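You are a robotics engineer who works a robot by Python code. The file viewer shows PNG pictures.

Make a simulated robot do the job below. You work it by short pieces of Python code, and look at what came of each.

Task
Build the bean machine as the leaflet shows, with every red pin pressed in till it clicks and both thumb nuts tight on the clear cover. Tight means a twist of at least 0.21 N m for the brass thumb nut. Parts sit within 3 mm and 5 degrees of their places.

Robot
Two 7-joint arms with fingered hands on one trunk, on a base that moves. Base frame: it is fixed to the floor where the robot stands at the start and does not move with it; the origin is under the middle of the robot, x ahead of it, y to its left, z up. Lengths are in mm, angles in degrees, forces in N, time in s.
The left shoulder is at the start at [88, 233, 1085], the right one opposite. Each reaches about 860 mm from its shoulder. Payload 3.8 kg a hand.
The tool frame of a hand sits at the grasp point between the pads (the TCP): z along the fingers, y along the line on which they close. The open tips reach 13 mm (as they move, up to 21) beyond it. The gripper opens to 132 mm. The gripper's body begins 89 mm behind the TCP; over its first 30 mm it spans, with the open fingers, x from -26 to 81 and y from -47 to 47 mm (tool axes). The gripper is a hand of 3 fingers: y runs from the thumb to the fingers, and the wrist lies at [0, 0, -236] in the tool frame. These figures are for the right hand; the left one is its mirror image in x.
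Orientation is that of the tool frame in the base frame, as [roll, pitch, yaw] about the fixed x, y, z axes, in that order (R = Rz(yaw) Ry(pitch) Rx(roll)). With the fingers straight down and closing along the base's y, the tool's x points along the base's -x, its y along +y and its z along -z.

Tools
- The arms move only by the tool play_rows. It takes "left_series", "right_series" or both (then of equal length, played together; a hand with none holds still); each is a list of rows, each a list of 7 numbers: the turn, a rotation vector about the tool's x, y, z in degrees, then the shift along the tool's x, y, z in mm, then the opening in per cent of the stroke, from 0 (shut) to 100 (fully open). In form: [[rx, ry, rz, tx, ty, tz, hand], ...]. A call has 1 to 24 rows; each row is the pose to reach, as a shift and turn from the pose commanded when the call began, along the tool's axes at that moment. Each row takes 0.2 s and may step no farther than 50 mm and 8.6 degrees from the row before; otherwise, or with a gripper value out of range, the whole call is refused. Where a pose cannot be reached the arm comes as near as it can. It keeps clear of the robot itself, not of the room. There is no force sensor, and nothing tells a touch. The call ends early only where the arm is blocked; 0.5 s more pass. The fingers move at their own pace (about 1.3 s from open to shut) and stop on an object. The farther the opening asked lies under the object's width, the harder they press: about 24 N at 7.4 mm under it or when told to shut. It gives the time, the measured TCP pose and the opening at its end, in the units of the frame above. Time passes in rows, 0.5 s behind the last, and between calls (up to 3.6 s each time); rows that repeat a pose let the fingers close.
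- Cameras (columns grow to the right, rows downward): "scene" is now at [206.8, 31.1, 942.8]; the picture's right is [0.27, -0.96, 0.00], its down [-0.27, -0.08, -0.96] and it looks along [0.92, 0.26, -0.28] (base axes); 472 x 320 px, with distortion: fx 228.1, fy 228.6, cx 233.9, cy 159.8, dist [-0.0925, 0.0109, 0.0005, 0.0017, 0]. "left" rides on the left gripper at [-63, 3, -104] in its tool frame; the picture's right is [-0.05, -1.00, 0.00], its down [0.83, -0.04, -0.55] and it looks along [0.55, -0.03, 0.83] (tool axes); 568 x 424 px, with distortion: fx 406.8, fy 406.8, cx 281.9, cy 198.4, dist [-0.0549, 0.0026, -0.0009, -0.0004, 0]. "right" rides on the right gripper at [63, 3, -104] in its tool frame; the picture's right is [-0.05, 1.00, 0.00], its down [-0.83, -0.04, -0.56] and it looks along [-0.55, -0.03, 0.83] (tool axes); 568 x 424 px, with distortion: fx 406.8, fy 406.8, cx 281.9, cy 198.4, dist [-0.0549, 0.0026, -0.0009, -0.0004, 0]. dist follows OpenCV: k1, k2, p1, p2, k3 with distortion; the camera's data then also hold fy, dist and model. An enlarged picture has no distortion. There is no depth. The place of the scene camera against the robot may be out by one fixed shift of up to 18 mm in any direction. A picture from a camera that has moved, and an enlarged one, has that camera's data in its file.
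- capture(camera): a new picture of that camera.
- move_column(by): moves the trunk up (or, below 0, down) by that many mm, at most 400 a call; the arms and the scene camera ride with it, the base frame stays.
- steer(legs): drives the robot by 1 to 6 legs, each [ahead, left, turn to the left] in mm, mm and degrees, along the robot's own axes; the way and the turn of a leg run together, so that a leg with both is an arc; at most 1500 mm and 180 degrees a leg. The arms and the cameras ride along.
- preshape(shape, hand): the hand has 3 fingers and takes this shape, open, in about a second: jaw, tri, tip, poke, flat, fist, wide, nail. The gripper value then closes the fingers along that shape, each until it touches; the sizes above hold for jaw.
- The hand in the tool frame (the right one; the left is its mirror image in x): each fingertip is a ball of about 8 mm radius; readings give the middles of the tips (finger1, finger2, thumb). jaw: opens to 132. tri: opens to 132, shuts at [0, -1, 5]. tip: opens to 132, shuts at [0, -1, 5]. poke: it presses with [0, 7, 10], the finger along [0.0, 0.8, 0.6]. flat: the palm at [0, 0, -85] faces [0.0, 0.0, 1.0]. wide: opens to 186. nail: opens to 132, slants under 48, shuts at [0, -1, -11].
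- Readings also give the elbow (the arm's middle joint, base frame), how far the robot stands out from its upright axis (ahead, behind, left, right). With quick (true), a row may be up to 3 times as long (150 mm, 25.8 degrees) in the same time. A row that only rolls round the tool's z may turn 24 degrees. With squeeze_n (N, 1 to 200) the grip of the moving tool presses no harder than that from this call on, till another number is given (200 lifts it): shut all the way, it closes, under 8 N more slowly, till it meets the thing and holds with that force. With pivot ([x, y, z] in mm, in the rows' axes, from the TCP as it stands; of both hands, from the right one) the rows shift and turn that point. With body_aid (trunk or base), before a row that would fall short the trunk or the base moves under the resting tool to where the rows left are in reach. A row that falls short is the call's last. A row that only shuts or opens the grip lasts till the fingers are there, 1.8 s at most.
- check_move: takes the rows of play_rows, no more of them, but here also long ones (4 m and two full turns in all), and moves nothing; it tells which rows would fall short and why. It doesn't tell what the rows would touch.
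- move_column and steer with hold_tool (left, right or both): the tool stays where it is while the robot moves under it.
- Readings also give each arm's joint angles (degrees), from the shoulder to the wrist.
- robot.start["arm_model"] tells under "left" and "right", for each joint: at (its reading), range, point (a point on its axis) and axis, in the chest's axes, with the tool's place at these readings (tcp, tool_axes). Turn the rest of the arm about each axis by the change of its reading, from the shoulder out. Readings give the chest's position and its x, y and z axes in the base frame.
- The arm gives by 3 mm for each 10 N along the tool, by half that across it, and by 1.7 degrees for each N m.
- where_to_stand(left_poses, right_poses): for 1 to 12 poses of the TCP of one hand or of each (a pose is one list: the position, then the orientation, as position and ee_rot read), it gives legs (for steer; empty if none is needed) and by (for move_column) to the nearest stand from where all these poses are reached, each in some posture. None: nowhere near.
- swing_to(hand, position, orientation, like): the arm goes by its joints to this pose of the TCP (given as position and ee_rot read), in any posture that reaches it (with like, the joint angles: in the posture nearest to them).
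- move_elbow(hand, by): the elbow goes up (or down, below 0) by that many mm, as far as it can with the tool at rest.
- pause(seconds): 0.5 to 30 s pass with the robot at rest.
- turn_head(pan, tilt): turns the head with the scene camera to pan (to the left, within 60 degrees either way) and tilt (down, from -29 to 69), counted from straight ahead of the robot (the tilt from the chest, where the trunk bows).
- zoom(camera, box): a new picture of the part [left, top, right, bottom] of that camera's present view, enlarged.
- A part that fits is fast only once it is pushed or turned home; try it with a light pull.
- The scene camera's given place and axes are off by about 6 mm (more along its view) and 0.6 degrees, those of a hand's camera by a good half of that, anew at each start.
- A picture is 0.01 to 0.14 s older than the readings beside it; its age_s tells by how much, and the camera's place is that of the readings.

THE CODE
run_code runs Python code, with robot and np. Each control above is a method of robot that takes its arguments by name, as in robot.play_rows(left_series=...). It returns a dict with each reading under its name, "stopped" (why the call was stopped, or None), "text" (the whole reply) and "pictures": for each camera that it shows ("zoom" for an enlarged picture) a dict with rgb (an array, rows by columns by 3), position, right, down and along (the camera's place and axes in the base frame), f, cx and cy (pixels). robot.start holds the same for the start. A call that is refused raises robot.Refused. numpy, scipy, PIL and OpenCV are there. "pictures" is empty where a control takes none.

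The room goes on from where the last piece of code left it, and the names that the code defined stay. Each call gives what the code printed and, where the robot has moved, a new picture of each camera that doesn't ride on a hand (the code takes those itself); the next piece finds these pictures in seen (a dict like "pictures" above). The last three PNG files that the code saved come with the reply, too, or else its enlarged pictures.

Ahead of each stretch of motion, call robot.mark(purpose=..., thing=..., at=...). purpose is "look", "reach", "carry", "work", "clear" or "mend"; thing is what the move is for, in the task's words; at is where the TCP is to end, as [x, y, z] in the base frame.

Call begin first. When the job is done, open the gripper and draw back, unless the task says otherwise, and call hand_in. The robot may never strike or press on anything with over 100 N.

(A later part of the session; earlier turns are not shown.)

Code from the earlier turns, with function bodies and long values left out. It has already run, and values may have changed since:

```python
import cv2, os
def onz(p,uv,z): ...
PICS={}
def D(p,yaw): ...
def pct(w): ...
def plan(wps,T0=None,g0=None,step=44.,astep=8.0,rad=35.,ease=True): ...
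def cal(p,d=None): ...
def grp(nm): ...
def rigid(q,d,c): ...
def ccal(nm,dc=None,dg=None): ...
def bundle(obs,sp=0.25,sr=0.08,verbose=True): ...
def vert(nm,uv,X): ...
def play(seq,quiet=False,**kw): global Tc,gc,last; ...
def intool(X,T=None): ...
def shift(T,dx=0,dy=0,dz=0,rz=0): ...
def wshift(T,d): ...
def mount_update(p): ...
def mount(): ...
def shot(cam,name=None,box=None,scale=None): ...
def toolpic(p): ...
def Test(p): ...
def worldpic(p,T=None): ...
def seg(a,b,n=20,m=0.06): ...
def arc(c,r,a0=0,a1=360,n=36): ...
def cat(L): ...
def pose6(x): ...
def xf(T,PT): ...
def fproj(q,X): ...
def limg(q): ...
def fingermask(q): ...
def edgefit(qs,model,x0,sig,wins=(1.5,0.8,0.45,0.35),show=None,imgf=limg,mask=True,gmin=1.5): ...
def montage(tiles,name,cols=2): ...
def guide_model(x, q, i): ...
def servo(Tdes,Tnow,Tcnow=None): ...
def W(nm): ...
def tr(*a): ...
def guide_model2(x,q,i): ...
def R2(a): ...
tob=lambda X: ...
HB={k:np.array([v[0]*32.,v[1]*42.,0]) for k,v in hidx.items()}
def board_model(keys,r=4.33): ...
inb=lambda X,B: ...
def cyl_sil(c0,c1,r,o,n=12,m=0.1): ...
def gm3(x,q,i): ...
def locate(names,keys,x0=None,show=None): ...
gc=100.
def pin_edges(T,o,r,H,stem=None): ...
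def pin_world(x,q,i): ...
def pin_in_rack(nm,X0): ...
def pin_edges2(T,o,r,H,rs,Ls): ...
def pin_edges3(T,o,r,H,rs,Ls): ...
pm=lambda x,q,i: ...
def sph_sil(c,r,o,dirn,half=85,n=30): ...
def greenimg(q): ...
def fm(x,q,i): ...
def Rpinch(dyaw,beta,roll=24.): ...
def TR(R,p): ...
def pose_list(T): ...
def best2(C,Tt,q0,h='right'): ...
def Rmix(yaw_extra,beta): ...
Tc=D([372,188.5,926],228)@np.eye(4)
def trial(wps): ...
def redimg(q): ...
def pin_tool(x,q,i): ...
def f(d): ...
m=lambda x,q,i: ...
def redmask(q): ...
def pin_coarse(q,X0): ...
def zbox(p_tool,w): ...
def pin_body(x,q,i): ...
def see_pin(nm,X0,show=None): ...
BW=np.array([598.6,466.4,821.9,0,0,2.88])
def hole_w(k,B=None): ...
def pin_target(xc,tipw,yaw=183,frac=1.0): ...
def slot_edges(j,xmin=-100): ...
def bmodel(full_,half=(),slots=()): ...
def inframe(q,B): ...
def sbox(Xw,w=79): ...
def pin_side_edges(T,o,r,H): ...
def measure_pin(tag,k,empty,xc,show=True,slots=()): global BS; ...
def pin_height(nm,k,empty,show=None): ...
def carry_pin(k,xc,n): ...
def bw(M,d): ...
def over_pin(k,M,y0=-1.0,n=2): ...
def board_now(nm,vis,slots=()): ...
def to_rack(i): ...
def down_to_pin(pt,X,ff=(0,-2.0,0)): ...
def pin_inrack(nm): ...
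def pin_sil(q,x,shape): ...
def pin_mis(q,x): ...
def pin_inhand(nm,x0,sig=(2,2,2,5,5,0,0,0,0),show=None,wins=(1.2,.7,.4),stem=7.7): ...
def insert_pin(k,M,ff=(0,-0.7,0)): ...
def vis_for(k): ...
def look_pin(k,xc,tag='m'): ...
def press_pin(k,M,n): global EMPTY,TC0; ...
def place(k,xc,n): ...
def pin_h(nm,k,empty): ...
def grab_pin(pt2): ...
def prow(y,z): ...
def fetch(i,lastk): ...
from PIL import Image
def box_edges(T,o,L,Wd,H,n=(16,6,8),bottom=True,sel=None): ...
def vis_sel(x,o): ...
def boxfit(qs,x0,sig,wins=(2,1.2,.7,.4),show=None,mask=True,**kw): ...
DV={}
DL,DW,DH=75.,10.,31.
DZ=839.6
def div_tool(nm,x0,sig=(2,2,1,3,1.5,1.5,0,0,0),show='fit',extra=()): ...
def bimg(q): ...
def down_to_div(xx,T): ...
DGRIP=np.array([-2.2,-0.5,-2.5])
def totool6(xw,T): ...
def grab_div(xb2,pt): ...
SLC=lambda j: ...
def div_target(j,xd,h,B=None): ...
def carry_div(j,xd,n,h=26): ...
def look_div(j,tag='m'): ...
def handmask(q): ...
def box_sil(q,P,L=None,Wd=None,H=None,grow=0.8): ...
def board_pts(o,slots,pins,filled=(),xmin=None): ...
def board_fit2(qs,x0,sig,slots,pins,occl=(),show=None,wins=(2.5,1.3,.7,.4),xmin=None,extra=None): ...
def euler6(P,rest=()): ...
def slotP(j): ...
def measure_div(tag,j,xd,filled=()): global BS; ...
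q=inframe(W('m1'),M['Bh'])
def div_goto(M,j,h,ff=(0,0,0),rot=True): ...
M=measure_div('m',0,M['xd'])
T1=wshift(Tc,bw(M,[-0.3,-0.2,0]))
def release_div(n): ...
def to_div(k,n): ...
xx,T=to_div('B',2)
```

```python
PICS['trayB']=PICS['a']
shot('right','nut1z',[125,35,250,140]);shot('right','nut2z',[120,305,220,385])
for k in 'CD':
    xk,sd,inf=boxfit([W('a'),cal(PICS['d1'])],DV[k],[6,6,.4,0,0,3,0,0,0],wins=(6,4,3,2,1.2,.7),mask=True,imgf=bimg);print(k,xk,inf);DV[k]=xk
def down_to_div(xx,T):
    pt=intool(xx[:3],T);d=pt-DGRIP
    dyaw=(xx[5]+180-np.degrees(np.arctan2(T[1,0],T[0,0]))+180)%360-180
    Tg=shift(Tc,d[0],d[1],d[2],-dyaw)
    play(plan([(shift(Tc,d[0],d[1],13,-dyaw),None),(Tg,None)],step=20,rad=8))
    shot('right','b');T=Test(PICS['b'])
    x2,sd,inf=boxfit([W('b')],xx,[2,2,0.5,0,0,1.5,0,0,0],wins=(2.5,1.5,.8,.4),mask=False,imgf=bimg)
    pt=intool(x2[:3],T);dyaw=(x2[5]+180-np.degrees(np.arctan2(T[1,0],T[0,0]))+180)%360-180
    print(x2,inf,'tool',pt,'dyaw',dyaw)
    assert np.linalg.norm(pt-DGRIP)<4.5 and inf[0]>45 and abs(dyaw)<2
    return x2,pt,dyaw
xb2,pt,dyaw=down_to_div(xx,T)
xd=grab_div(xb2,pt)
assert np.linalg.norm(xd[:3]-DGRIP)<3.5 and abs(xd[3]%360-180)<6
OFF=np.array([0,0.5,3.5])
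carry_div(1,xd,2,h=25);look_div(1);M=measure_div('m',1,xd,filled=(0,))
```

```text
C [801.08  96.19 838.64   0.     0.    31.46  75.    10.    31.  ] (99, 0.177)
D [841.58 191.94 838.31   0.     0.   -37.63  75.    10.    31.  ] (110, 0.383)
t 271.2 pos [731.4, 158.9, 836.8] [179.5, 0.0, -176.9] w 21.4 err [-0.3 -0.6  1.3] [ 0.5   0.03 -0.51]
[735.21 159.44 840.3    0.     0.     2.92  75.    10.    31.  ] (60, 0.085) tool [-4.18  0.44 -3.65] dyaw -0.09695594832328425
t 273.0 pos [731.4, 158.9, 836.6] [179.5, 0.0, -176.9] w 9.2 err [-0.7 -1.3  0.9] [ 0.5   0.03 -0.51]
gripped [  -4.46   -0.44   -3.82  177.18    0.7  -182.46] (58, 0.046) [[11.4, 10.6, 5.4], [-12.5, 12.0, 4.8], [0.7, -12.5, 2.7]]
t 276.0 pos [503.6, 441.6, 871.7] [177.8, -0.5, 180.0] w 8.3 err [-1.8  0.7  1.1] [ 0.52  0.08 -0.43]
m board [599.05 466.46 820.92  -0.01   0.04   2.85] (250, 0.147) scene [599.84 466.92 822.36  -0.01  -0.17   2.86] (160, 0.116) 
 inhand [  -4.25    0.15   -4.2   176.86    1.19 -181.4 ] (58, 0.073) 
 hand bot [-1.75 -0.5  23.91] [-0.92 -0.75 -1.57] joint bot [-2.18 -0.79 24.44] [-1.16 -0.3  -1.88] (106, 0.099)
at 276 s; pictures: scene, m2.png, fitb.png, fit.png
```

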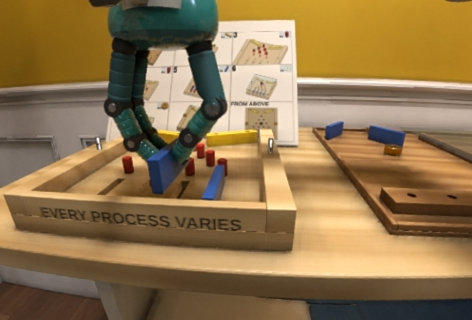

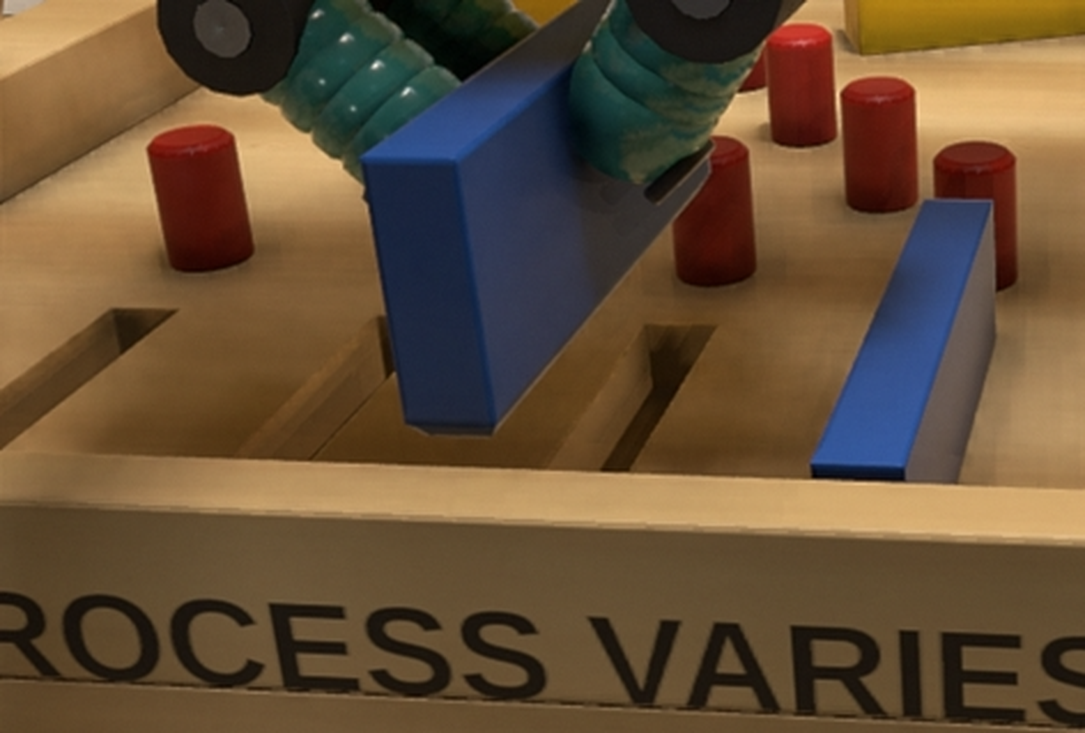

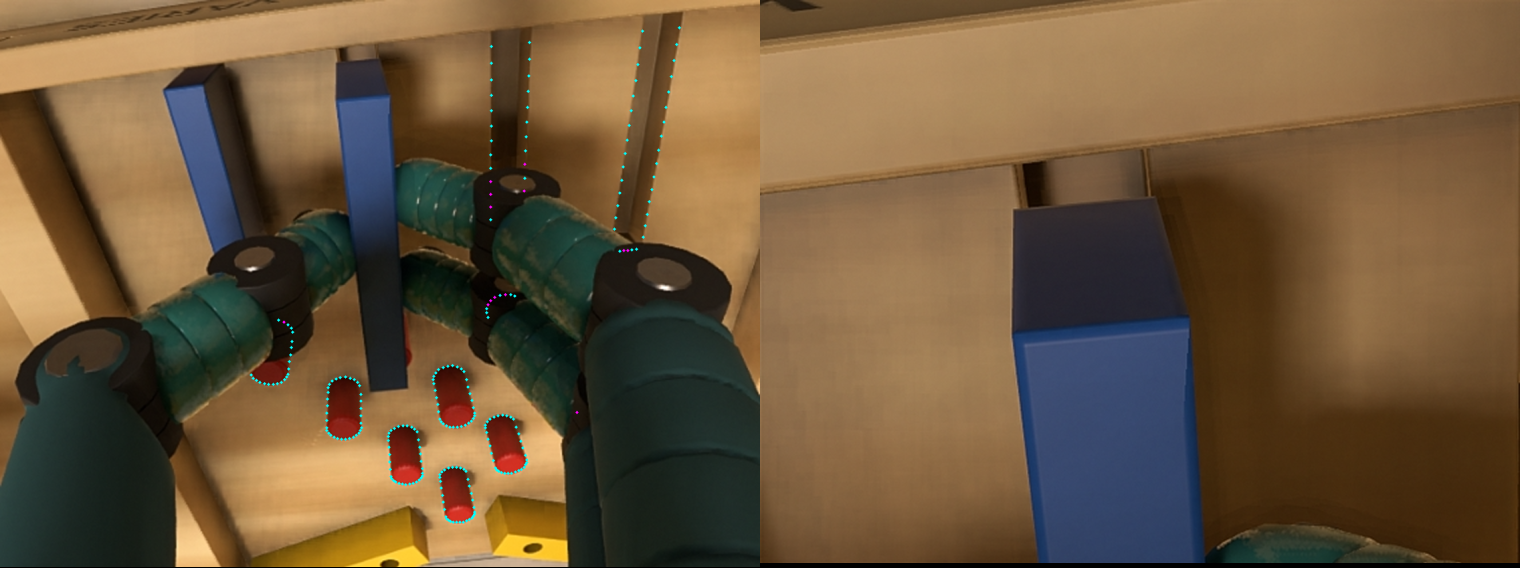

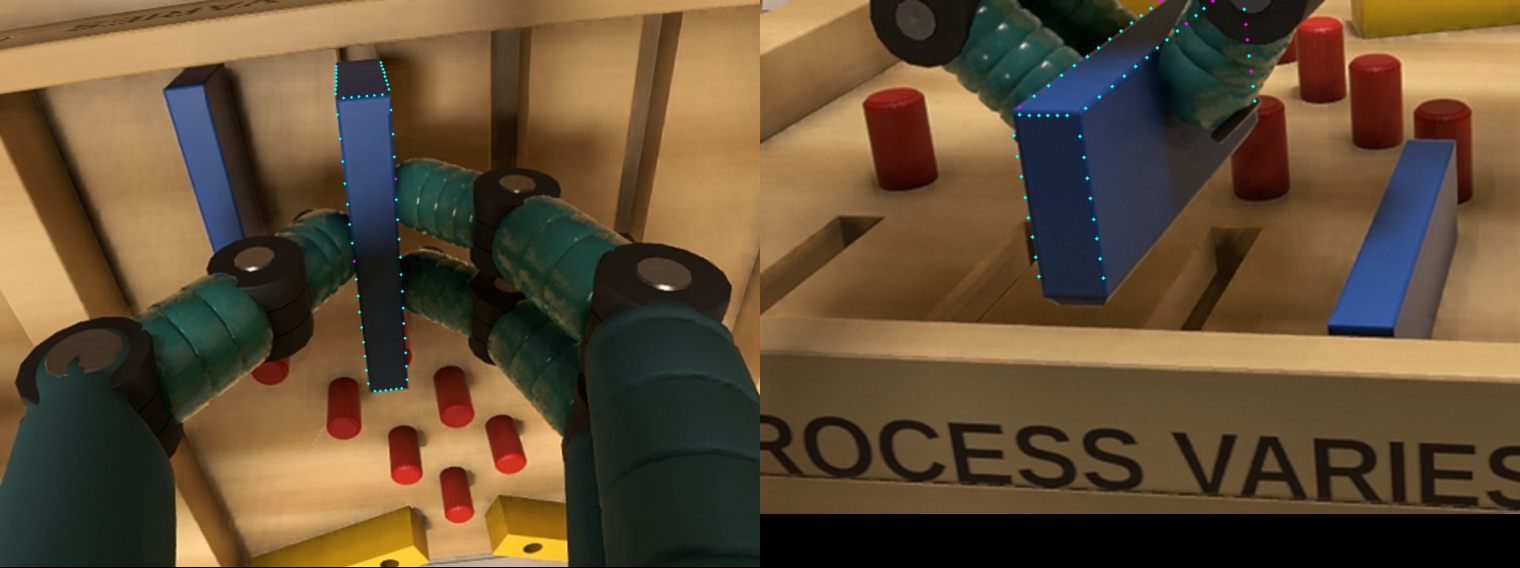

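```python
def insert_div(j,M,filled):
    h0=M['bot'][2]
    T1=div_goto(M,j,3.0,ff=(0.2,-0.2,0))
    play([(wshift(T1,[0,0,h0-3-3]),gc),(wshift(T1,[0,0,12]),gc),(wshift(T1,[0,0,4]),gc),(T1,gc)])
    look_div(j);M=measure_div('m',j,M['xd'],filled)
    b=(M['bot']+M['both'])/2
    assert np.hypot(*b[:2])<2.5 and 0.3<b[2]<6 and abs(M['ang'][2])<1.2 and np.linalg.norm(M['bot']-M['both'])<1.6
    T1=wshift(Tc,bw(M,[-b[0],-b[1],-b[2]]))
    play([(wshift(T1,[0,0,min(1,b[2]/2)]),gc),(wshift(T1,[0,0,-3]),gc),(wshift(T1,[0,-0.1,-8]),gc),(wshift(T1,[0,-0.4,-12]),gc),(wshift(T1,[0,-0.7,-13.5]),gc)])
    look_div(j,'n');M2=measure_div('n',j,M['xd'],filled)
    return M2
M2=insert_div(1,M,(0,))
```

```text
t 277.1 pos [506.8, 441.3, 851.4] [176.8, -0.7, -178.0] w 8.3 err [-1.1  0.3  2.2] [ 0.36 -0.03 -0.33]
m board [598.88 466.57 821.56  -0.02   0.1    2.84] (254, 0.136) scene [599.97 466.77 822.53  -0.08  -0.15   2.92] (118, 0.097) 
 inhand [  -4.19    0.27   -4.61  176.53    1.48 -181.5 ] (59, 0.069) 
 hand bot [ 1.8  -0.06  3.81] [-0.23 -0.97  0.48] joint bot [ 1.42 -0.08  3.48] [-0.12 -0.28  0.42] (112, 0.113)
t 278.4 pos [506.6, 441.4, 837.6] [176.7, -0.6, -178.0] w 8.3 err [0.3 1.1 5.5] [ 0.47 -0.12 -0.33]
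n board [599.23 466.4  821.04  -0.02   0.13   2.92] (247, 0.123) scene [600.48 467.19 822.26  -0.11  -0.17   2.9 ] (91, 0.076) 
 inhand [  -4.25    0.07   -4.95  175.96    1.9  -180.83] (56, 0.06) 
 hand bot [ 0.48 -0.48 -9.88] [-0.7  -1.44 -0.21] joint bot [  0.34  -0.7  -10.33] [-1.09 -1.07 -0.32] (102, 0.102)
at 278 s; pictures: scene, n2.png, fitb.png, fit.png
```

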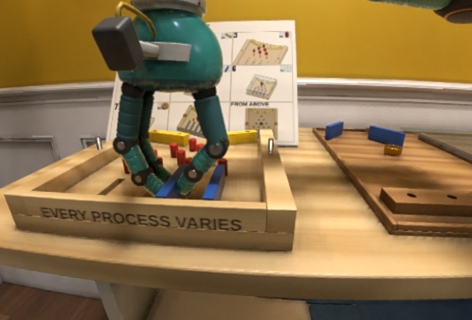

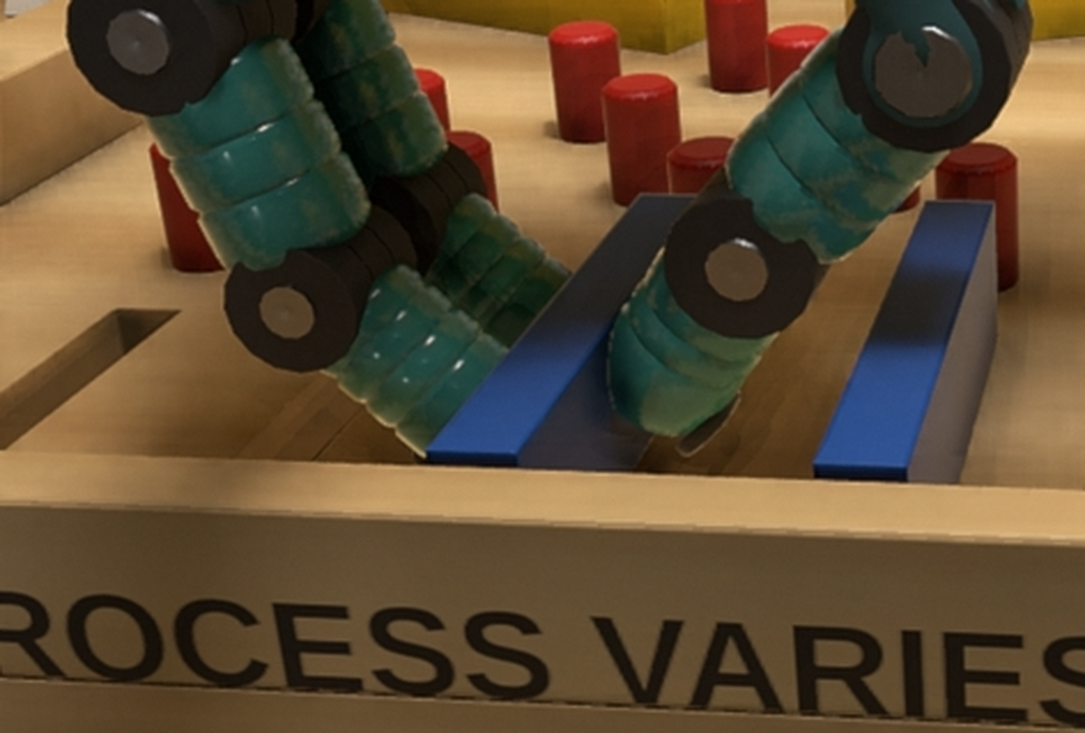

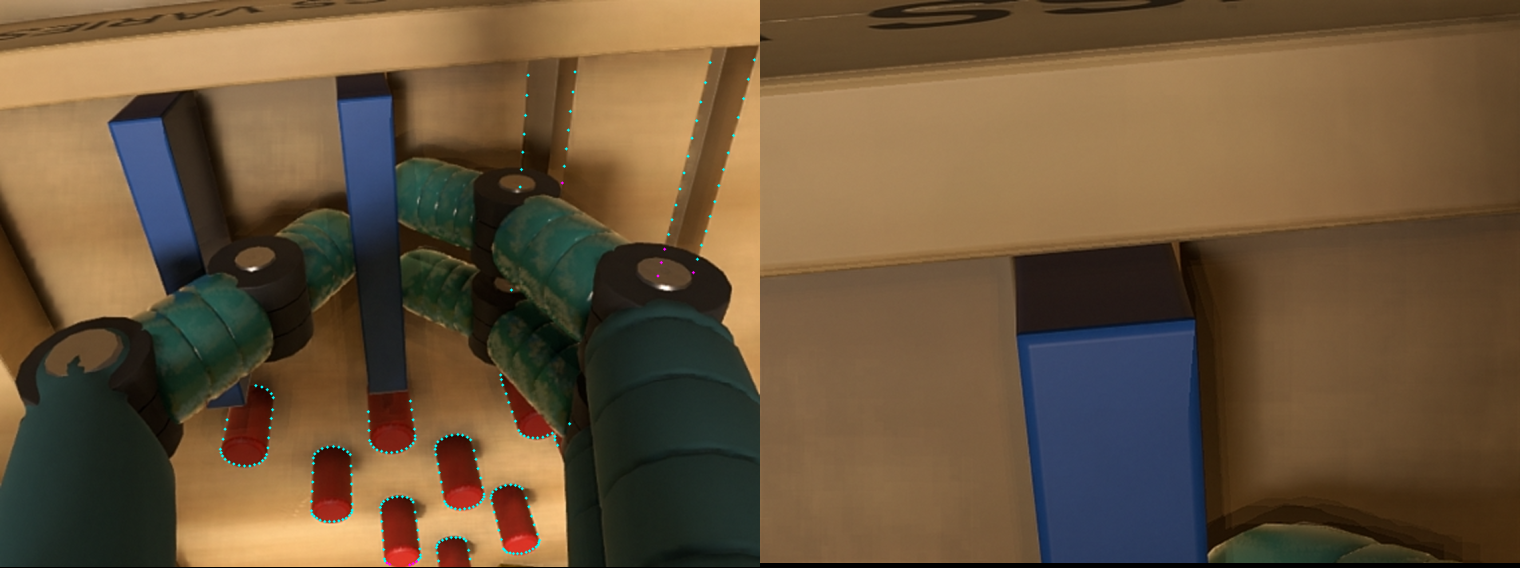

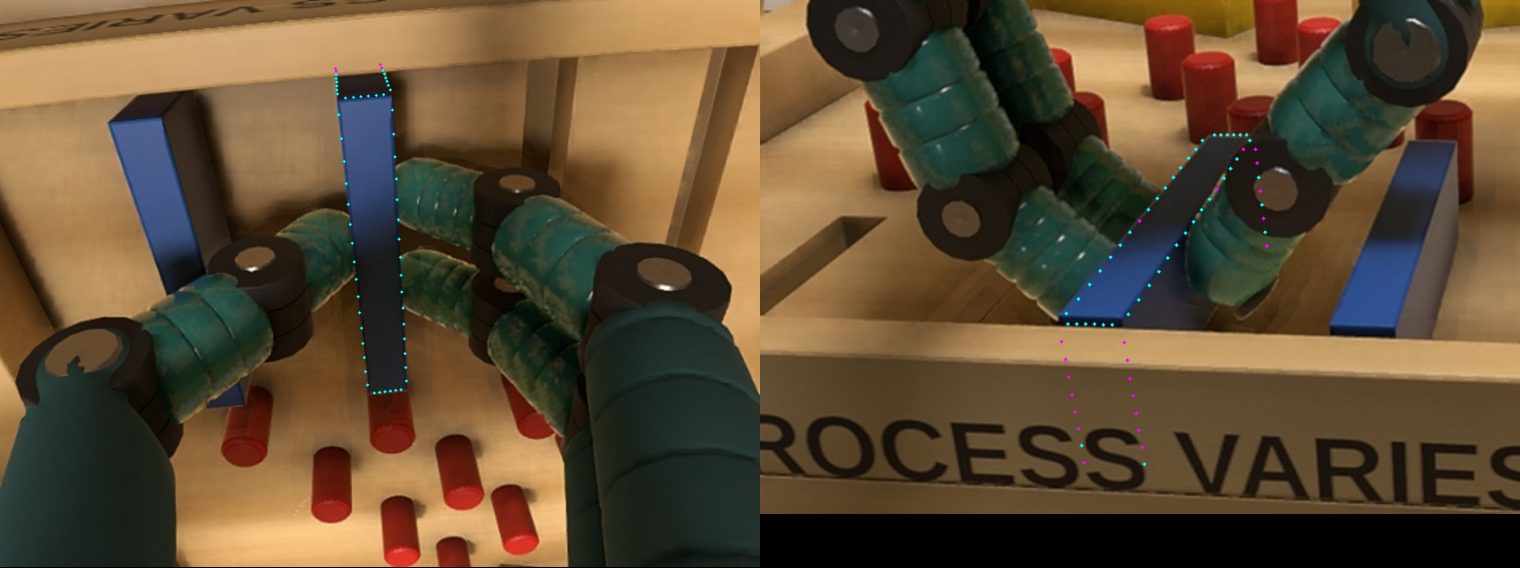

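```python
DV['C']=np.array([799.5,96.8,DZ,0,0,31.5,DL,DW,DH]);DV['D']=np.array([839.5,192.5,DZ,0,0,-37.7,DL,DW,DH])
release_div(2)
xx,T=to_div('C',3)
PICS['trayC']=PICS['a']
shot('scene','q',sbox((pose6(BW)@np.r_[SLC(1)+[0,0,15],1])[:3],130))
```

```text
t 282.6 pos [797.7, 94.7, 872.5] [179.5, 0.3, -148.7] w 21.7 err [-2.2 -0.9  0.5] [ 0.58  0.   -0.2 ]
C [800.58  98.95 839.76   0.     0.    29.76  75.    10.    31.  ] (60, 0.176) tool [-4.49  2.43 32.35]
at 283 s; pictures: scene, a.png, fit.png, q.png
```

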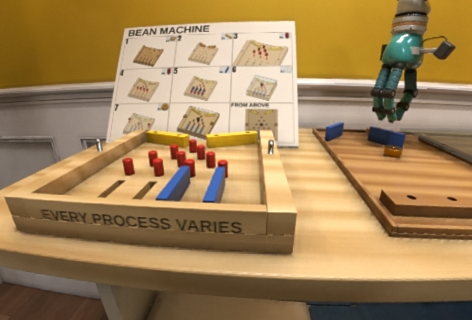

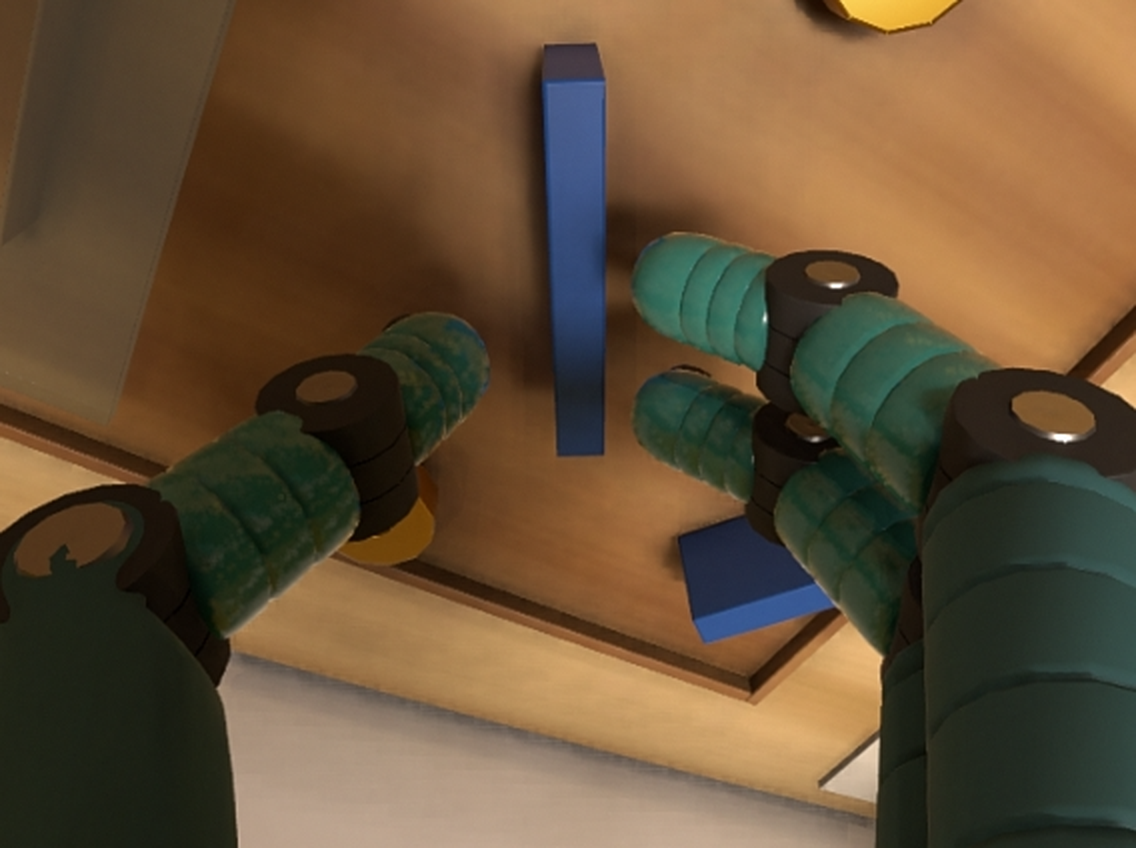

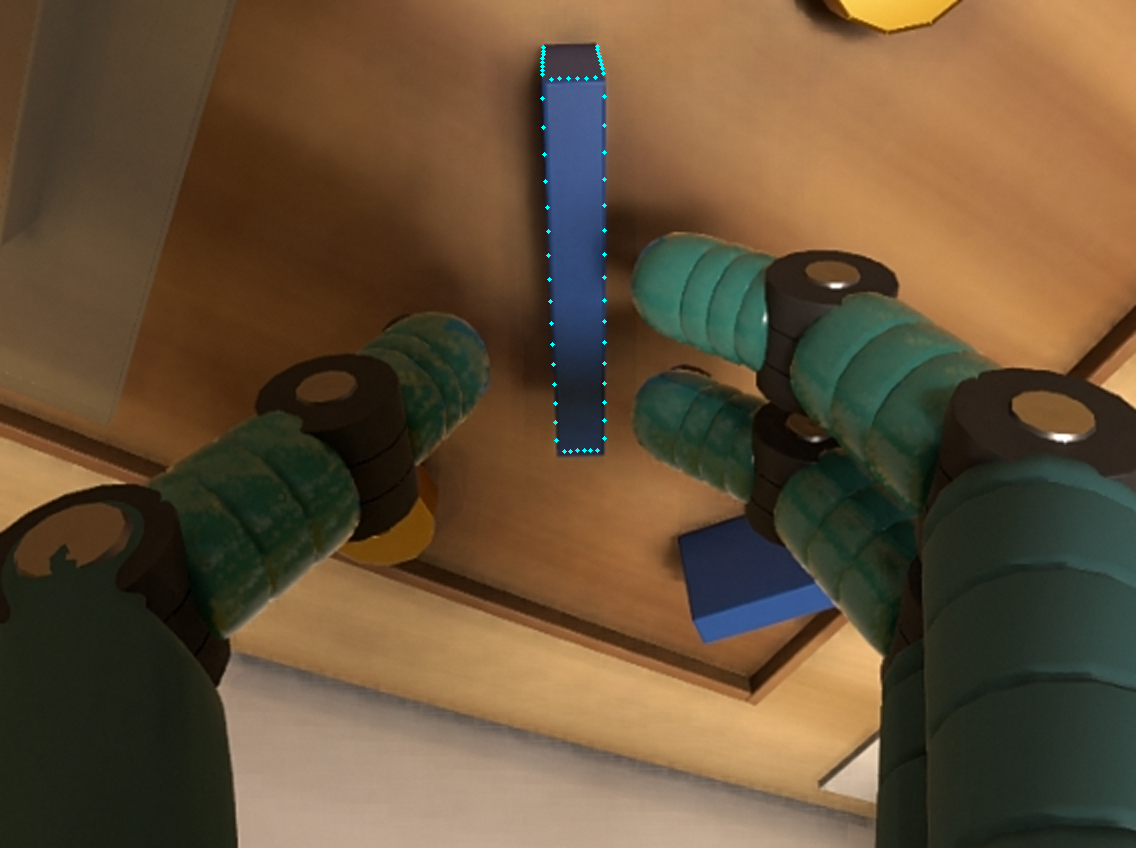

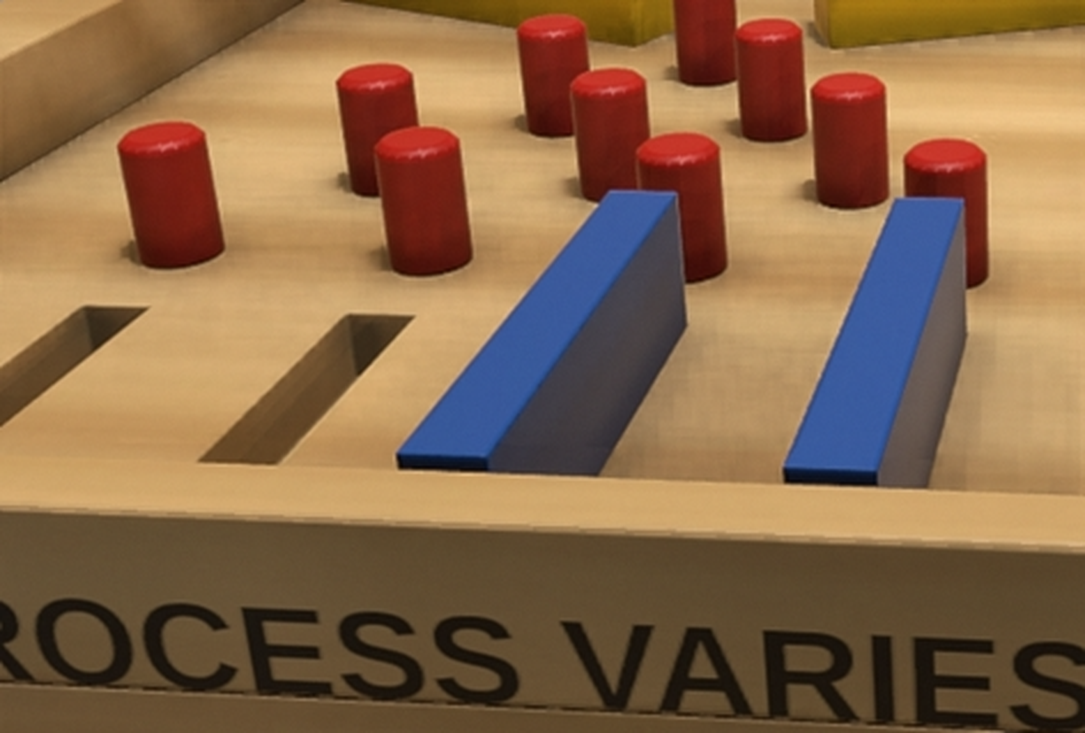

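```python
DL=75.8
xx,sd,inf=boxfit([W('a')],[*xx[:6],DL,DW,DH],[2,2,.4,0,0,3,0,0,0],wins=(1.2,.7,.4),mask=False,imgf=bimg)
xb2,pt,dyaw=down_to_div(xx,T)
xd=grab_div(xb2,pt)
assert np.linalg.norm(xd[:3]-DGRIP)<3.5 and abs(xd[3]%360-180)<6
OFF=np.array([-1,0.5,2.5])
carry_div(2,xd,3,h=26);look_div(2);M=measure_div('m',2,xd,filled=(0,1))
```

```text
t 283.4 pos [798.4, 97.1, 838.9] [179.6, 0.3, -150.1] w 21.7 err [-2.2 -2.3  1.4] [ 0.5  -0.06 -0.05]
[800.53  98.48 839.8    0.     0.    29.58  75.8   10.    31.  ] (60, 0.059) tool [-2.8   0.35 -1.49] dyaw -0.2685662560950277
t 285.4 pos [796.8, 97.5, 838.2] [179.6, 0.3, -150.1] w 10.8 err [-3.5 -2.5  0.7] [ 0.5  -0.06 -0.05]
gripped [  -2.48    0.01   -1.16  176.7    -0.02 -181.91] (59, 0.054) [[12.0, 11.1, 3.8], [-11.5, 11.5, 3.6], [0.8, -11.6, 3.0]]
t 289.1 pos [507.1, 483.3, 881.5] [177.5, 0.0, -179.5] w 9.0 err [0.8 1.  6.3] [ 0.52 -0.05 -0.47]
m board [599.1  467.24 821.51   0.02   0.04   2.89] (235, 0.136) scene [596.41 465.31 824.03  -0.06  -0.2    2.99] (83, 0.098) 
 inhand [  -2.61   -0.05   -0.88  176.08    0.32 -182.06] (59, 0.079) 
 hand bot [ 0.49 -1.13 28.78] [-1.44 -0.35 -0.38] joint bot [ 0.19 -1.53 29.16] [-2.18 -0.   -0.44] (102, 0.121)
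at 289 s; pictures: scene, m2.png, fitb.png, fit.png
```

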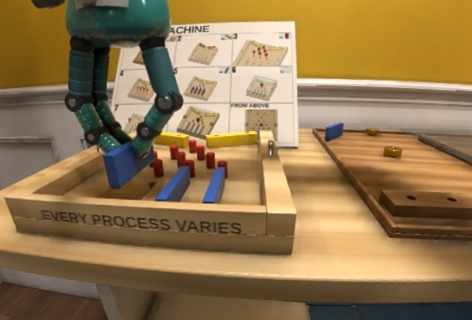

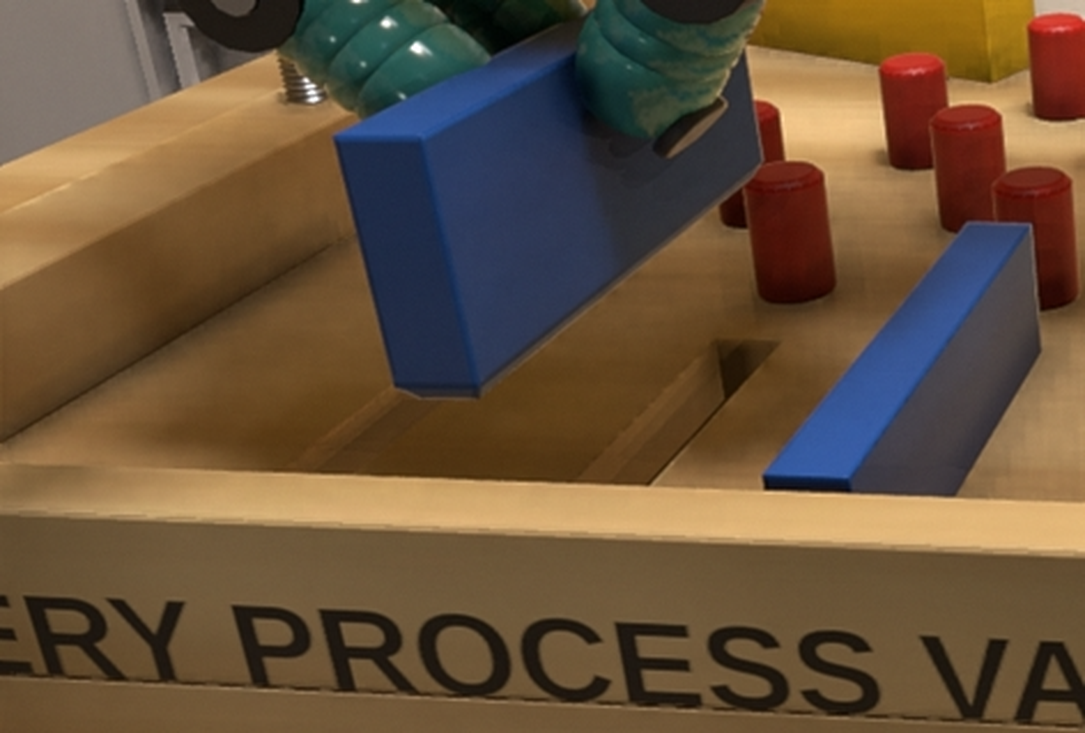

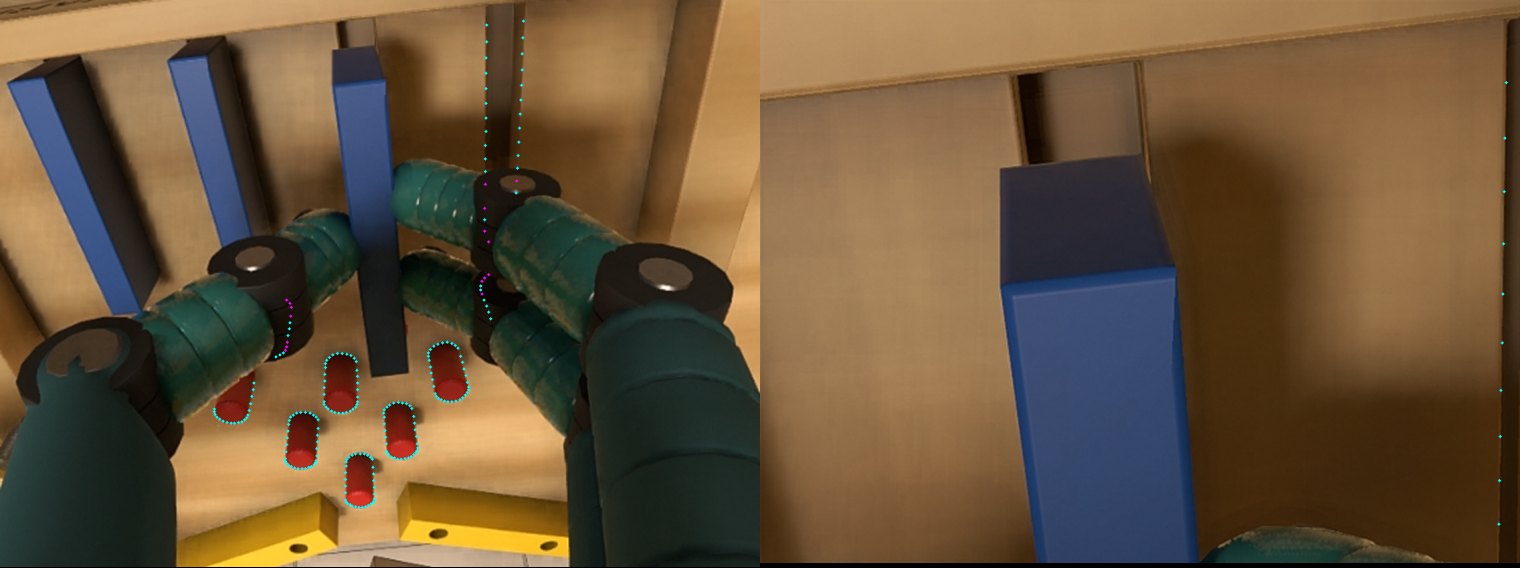

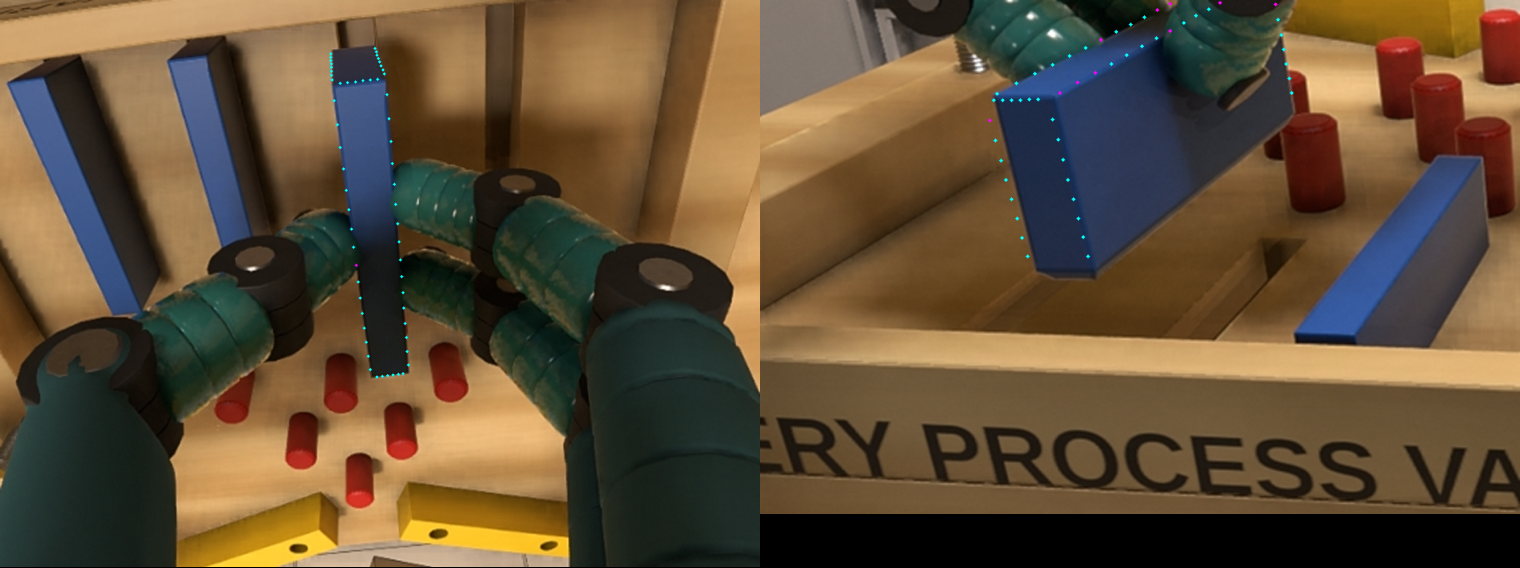

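```python
BS=np.array([599.6,466.8,822.45,-0.03,-0.18,2.87])
def measure_div(tag,j,xd,filled=()):
    T=Test(PICS[tag+'0'])
    xd=np.r_[xd[:6],DL,DW,DH]
    xd2,sd,inf=div_tool(tag+'0',xd,sig=(1.5,1.5,.5,3,1,1.5,0,0,0),show=None)
    Pw=T@pose6(xd2);occ=[Pw]+[pose6(BW)@slotP(i) for i in filled]
    sl=[i for i in range(4) if i not in filled]
    xb,sd,infb=board_fit2([W(tag+'0'),W(tag+'1')],BW+[.4,.3,0,0,0,0],[2,2,.8,.12,.12,.15],sl,list(HB),occ,show='fitb')
    Bh=pose6(xb);Pb=np.linalg.inv(Bh)@Pw
    qs_=cal(PICS[tag+'2'])
    xs,sd,infs=board_fit2([qs_],BS,[.25,.25,.25,.03,.03,.03],sl,[k for k in HB if k.startswith('h3')],occ,xmin=-85,wins=(1.3,.7,.4))
    Bs=pose6(xs)
    qq=[inframe(W(tag+'0'),Bh),inframe(qs_,Bs)]
    x0=euler6(Pb,[DL,DW,DH])
    xj,sd,infj=boxfit(qq,x0,[1,1,1,2,1,.5,0,0,0],wins=(1.5,.8,.4),show='fit',mask=False,imgf=bimg)
    Pj=pose6(xj);bot=(Pj@[0,0,-DH,1])[:3]-SLC(j);both=(Pb@[0,0,-DH,1])[:3]-SLC(j)
    print(tag,'board',xb,infb,'scene',xs,infs,'\n inhand',xd2[:6],inf,'\n hand bot',both,x0[3:6],'joint bot',bot,xj[3:6],infj)
    return dict(Bh=Bh,Pj=Pj,bot=bot,xd=xd2,T=T,ang=xj[3:6],both=both)
M=measure_div('m',2,xd,filled=(0,1))
assert np.linalg.norm(M['bot']-M['both'])<1.3
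M2=insert_div(2,M,(0,1))
```

```text
m board [599.1  467.24 821.51   0.02   0.04   2.89] (235, 0.136) scene [599.53 466.85 822.46  -0.03  -0.18   2.87] (85, 0.139) 
 inhand [  -2.61   -0.05   -0.88  176.08    0.32 -182.06] (59, 0.079) 
 hand bot [ 0.49 -1.13 28.78] [-1.44 -0.35 -0.38] joint bot [-0.07 -1.56 29.49] [-2.31  0.16 -0.47] (104, 0.172)
t 290.2 pos [506.8, 484.2, 854.0] [175.4, 0.1, -179.1] w 9.0 err [0.3 1.7 5.2] [ 0.31 -0.05 -0.54]
m board [599.56 467.17 822.13   0.01   0.1    2.87] (259, 0.123) scene [599.57 466.82 822.42  -0.03  -0.18   2.87] (31, 0.122) 
 inhand [  -2.57   -0.14   -1.28  175.84    0.37 -181.78] (59, 0.068) 
 hand bot [ 0.35 -0.03  2.04] [ 0.41 -0.67 -0.21] joint bot [-0.09 -0.23  2.55] [ 0.15 -0.23 -0.33] (100, 0.081)
t 291.6 pos [506.3, 483.7, 840.1] [175.1, 0.0, -178.9] w 9.0 err [-0.   1.8  7.1] [ 0.61  0.06 -0.34]
n board [599.55 467.03 821.49   0.02   0.15   2.9 ] (249, 0.151) scene [599.62 466.89 822.6   -0.03  -0.18   2.87] (37, 0.238) 
 inhand [  -2.66    0.07   -1.74  173.43    0.93 -181.97] (57, 0.07) 
 hand bot [  1.12  -0.87 -10.81] [-1.72 -1.28  0.08] joint bot [  0.64  -0.91 -10.26] [-1.83 -0.81  0.07] (102, 0.132)
at 292 s; pictures: scene, n2.png, fitb.png, fit.png
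```

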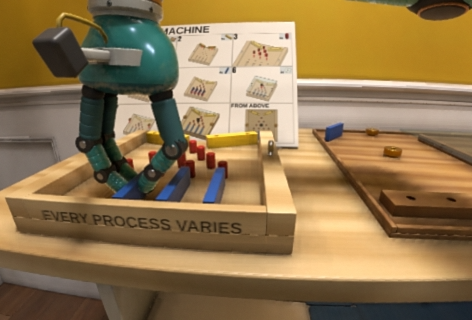

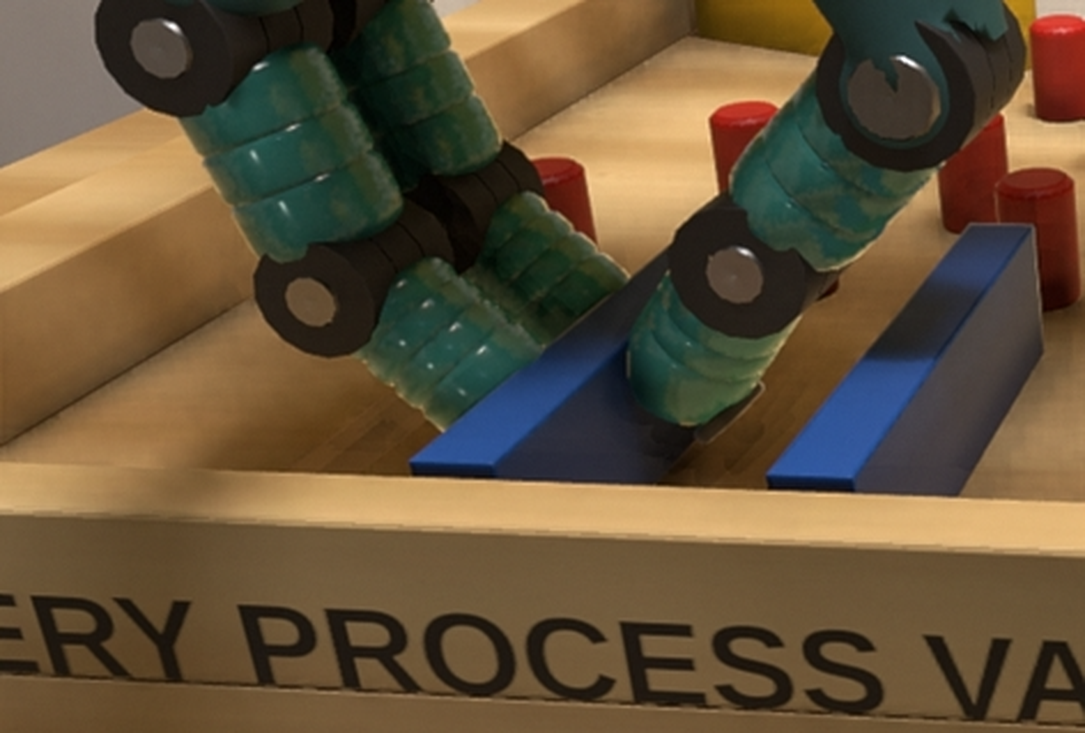

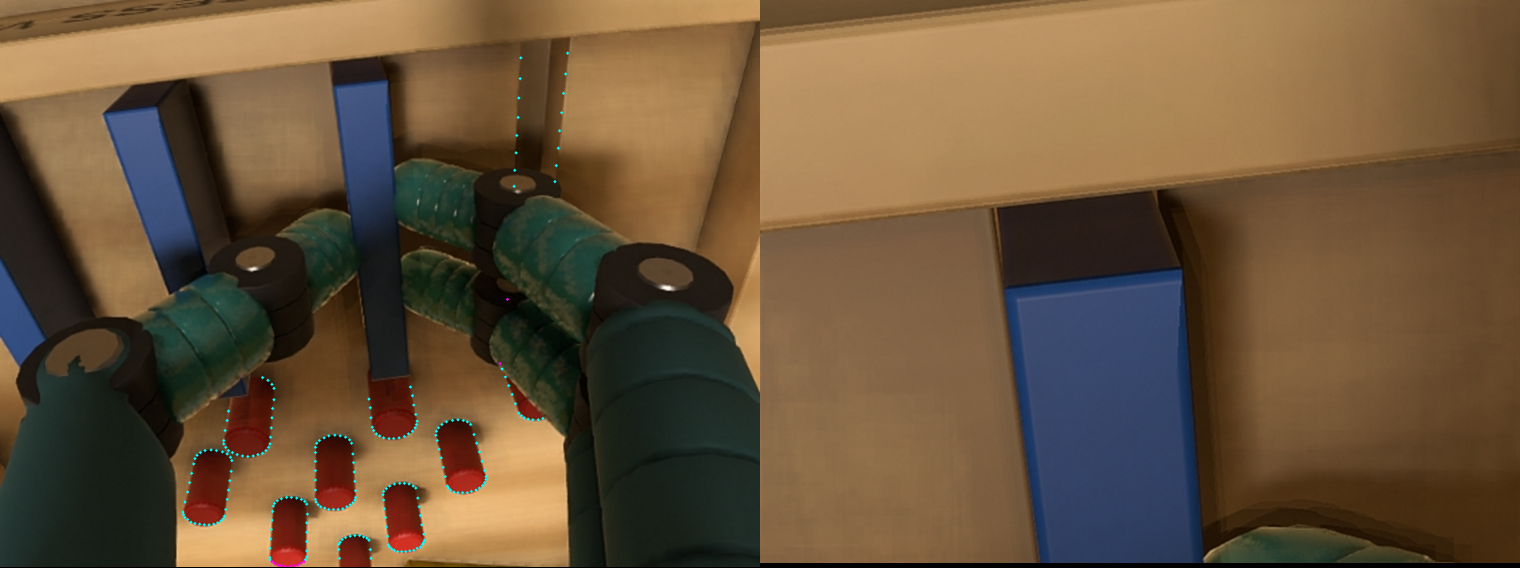

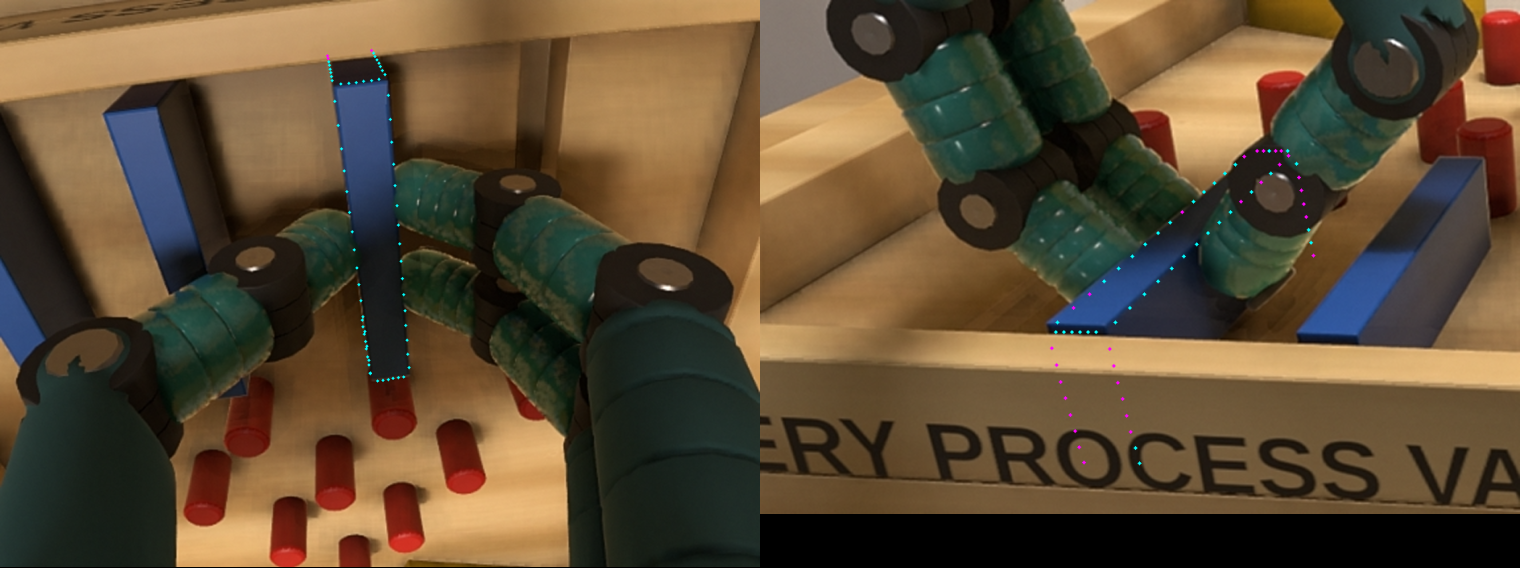

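```python
shot('scene','lf',[200,10,400,160])
q=cal(PICS['lf'])
print('hand',onz(W('trayB'),np.array([1062,326])/2,803.4),onz(W('trayC'),np.array([822,786])/2,803.4))
Image.fromarray(cv2.resize(PICS['s0']['rgb'],None,fx=2.3,fy=2.3,interpolation=cv2.INTER_CUBIC)).save('s0.png')
```

```text
hand [767.46 283.4  803.4 ] [958.82 296.07 803.4 ]
at 292 s; pictures: lf.png, s0.png
```

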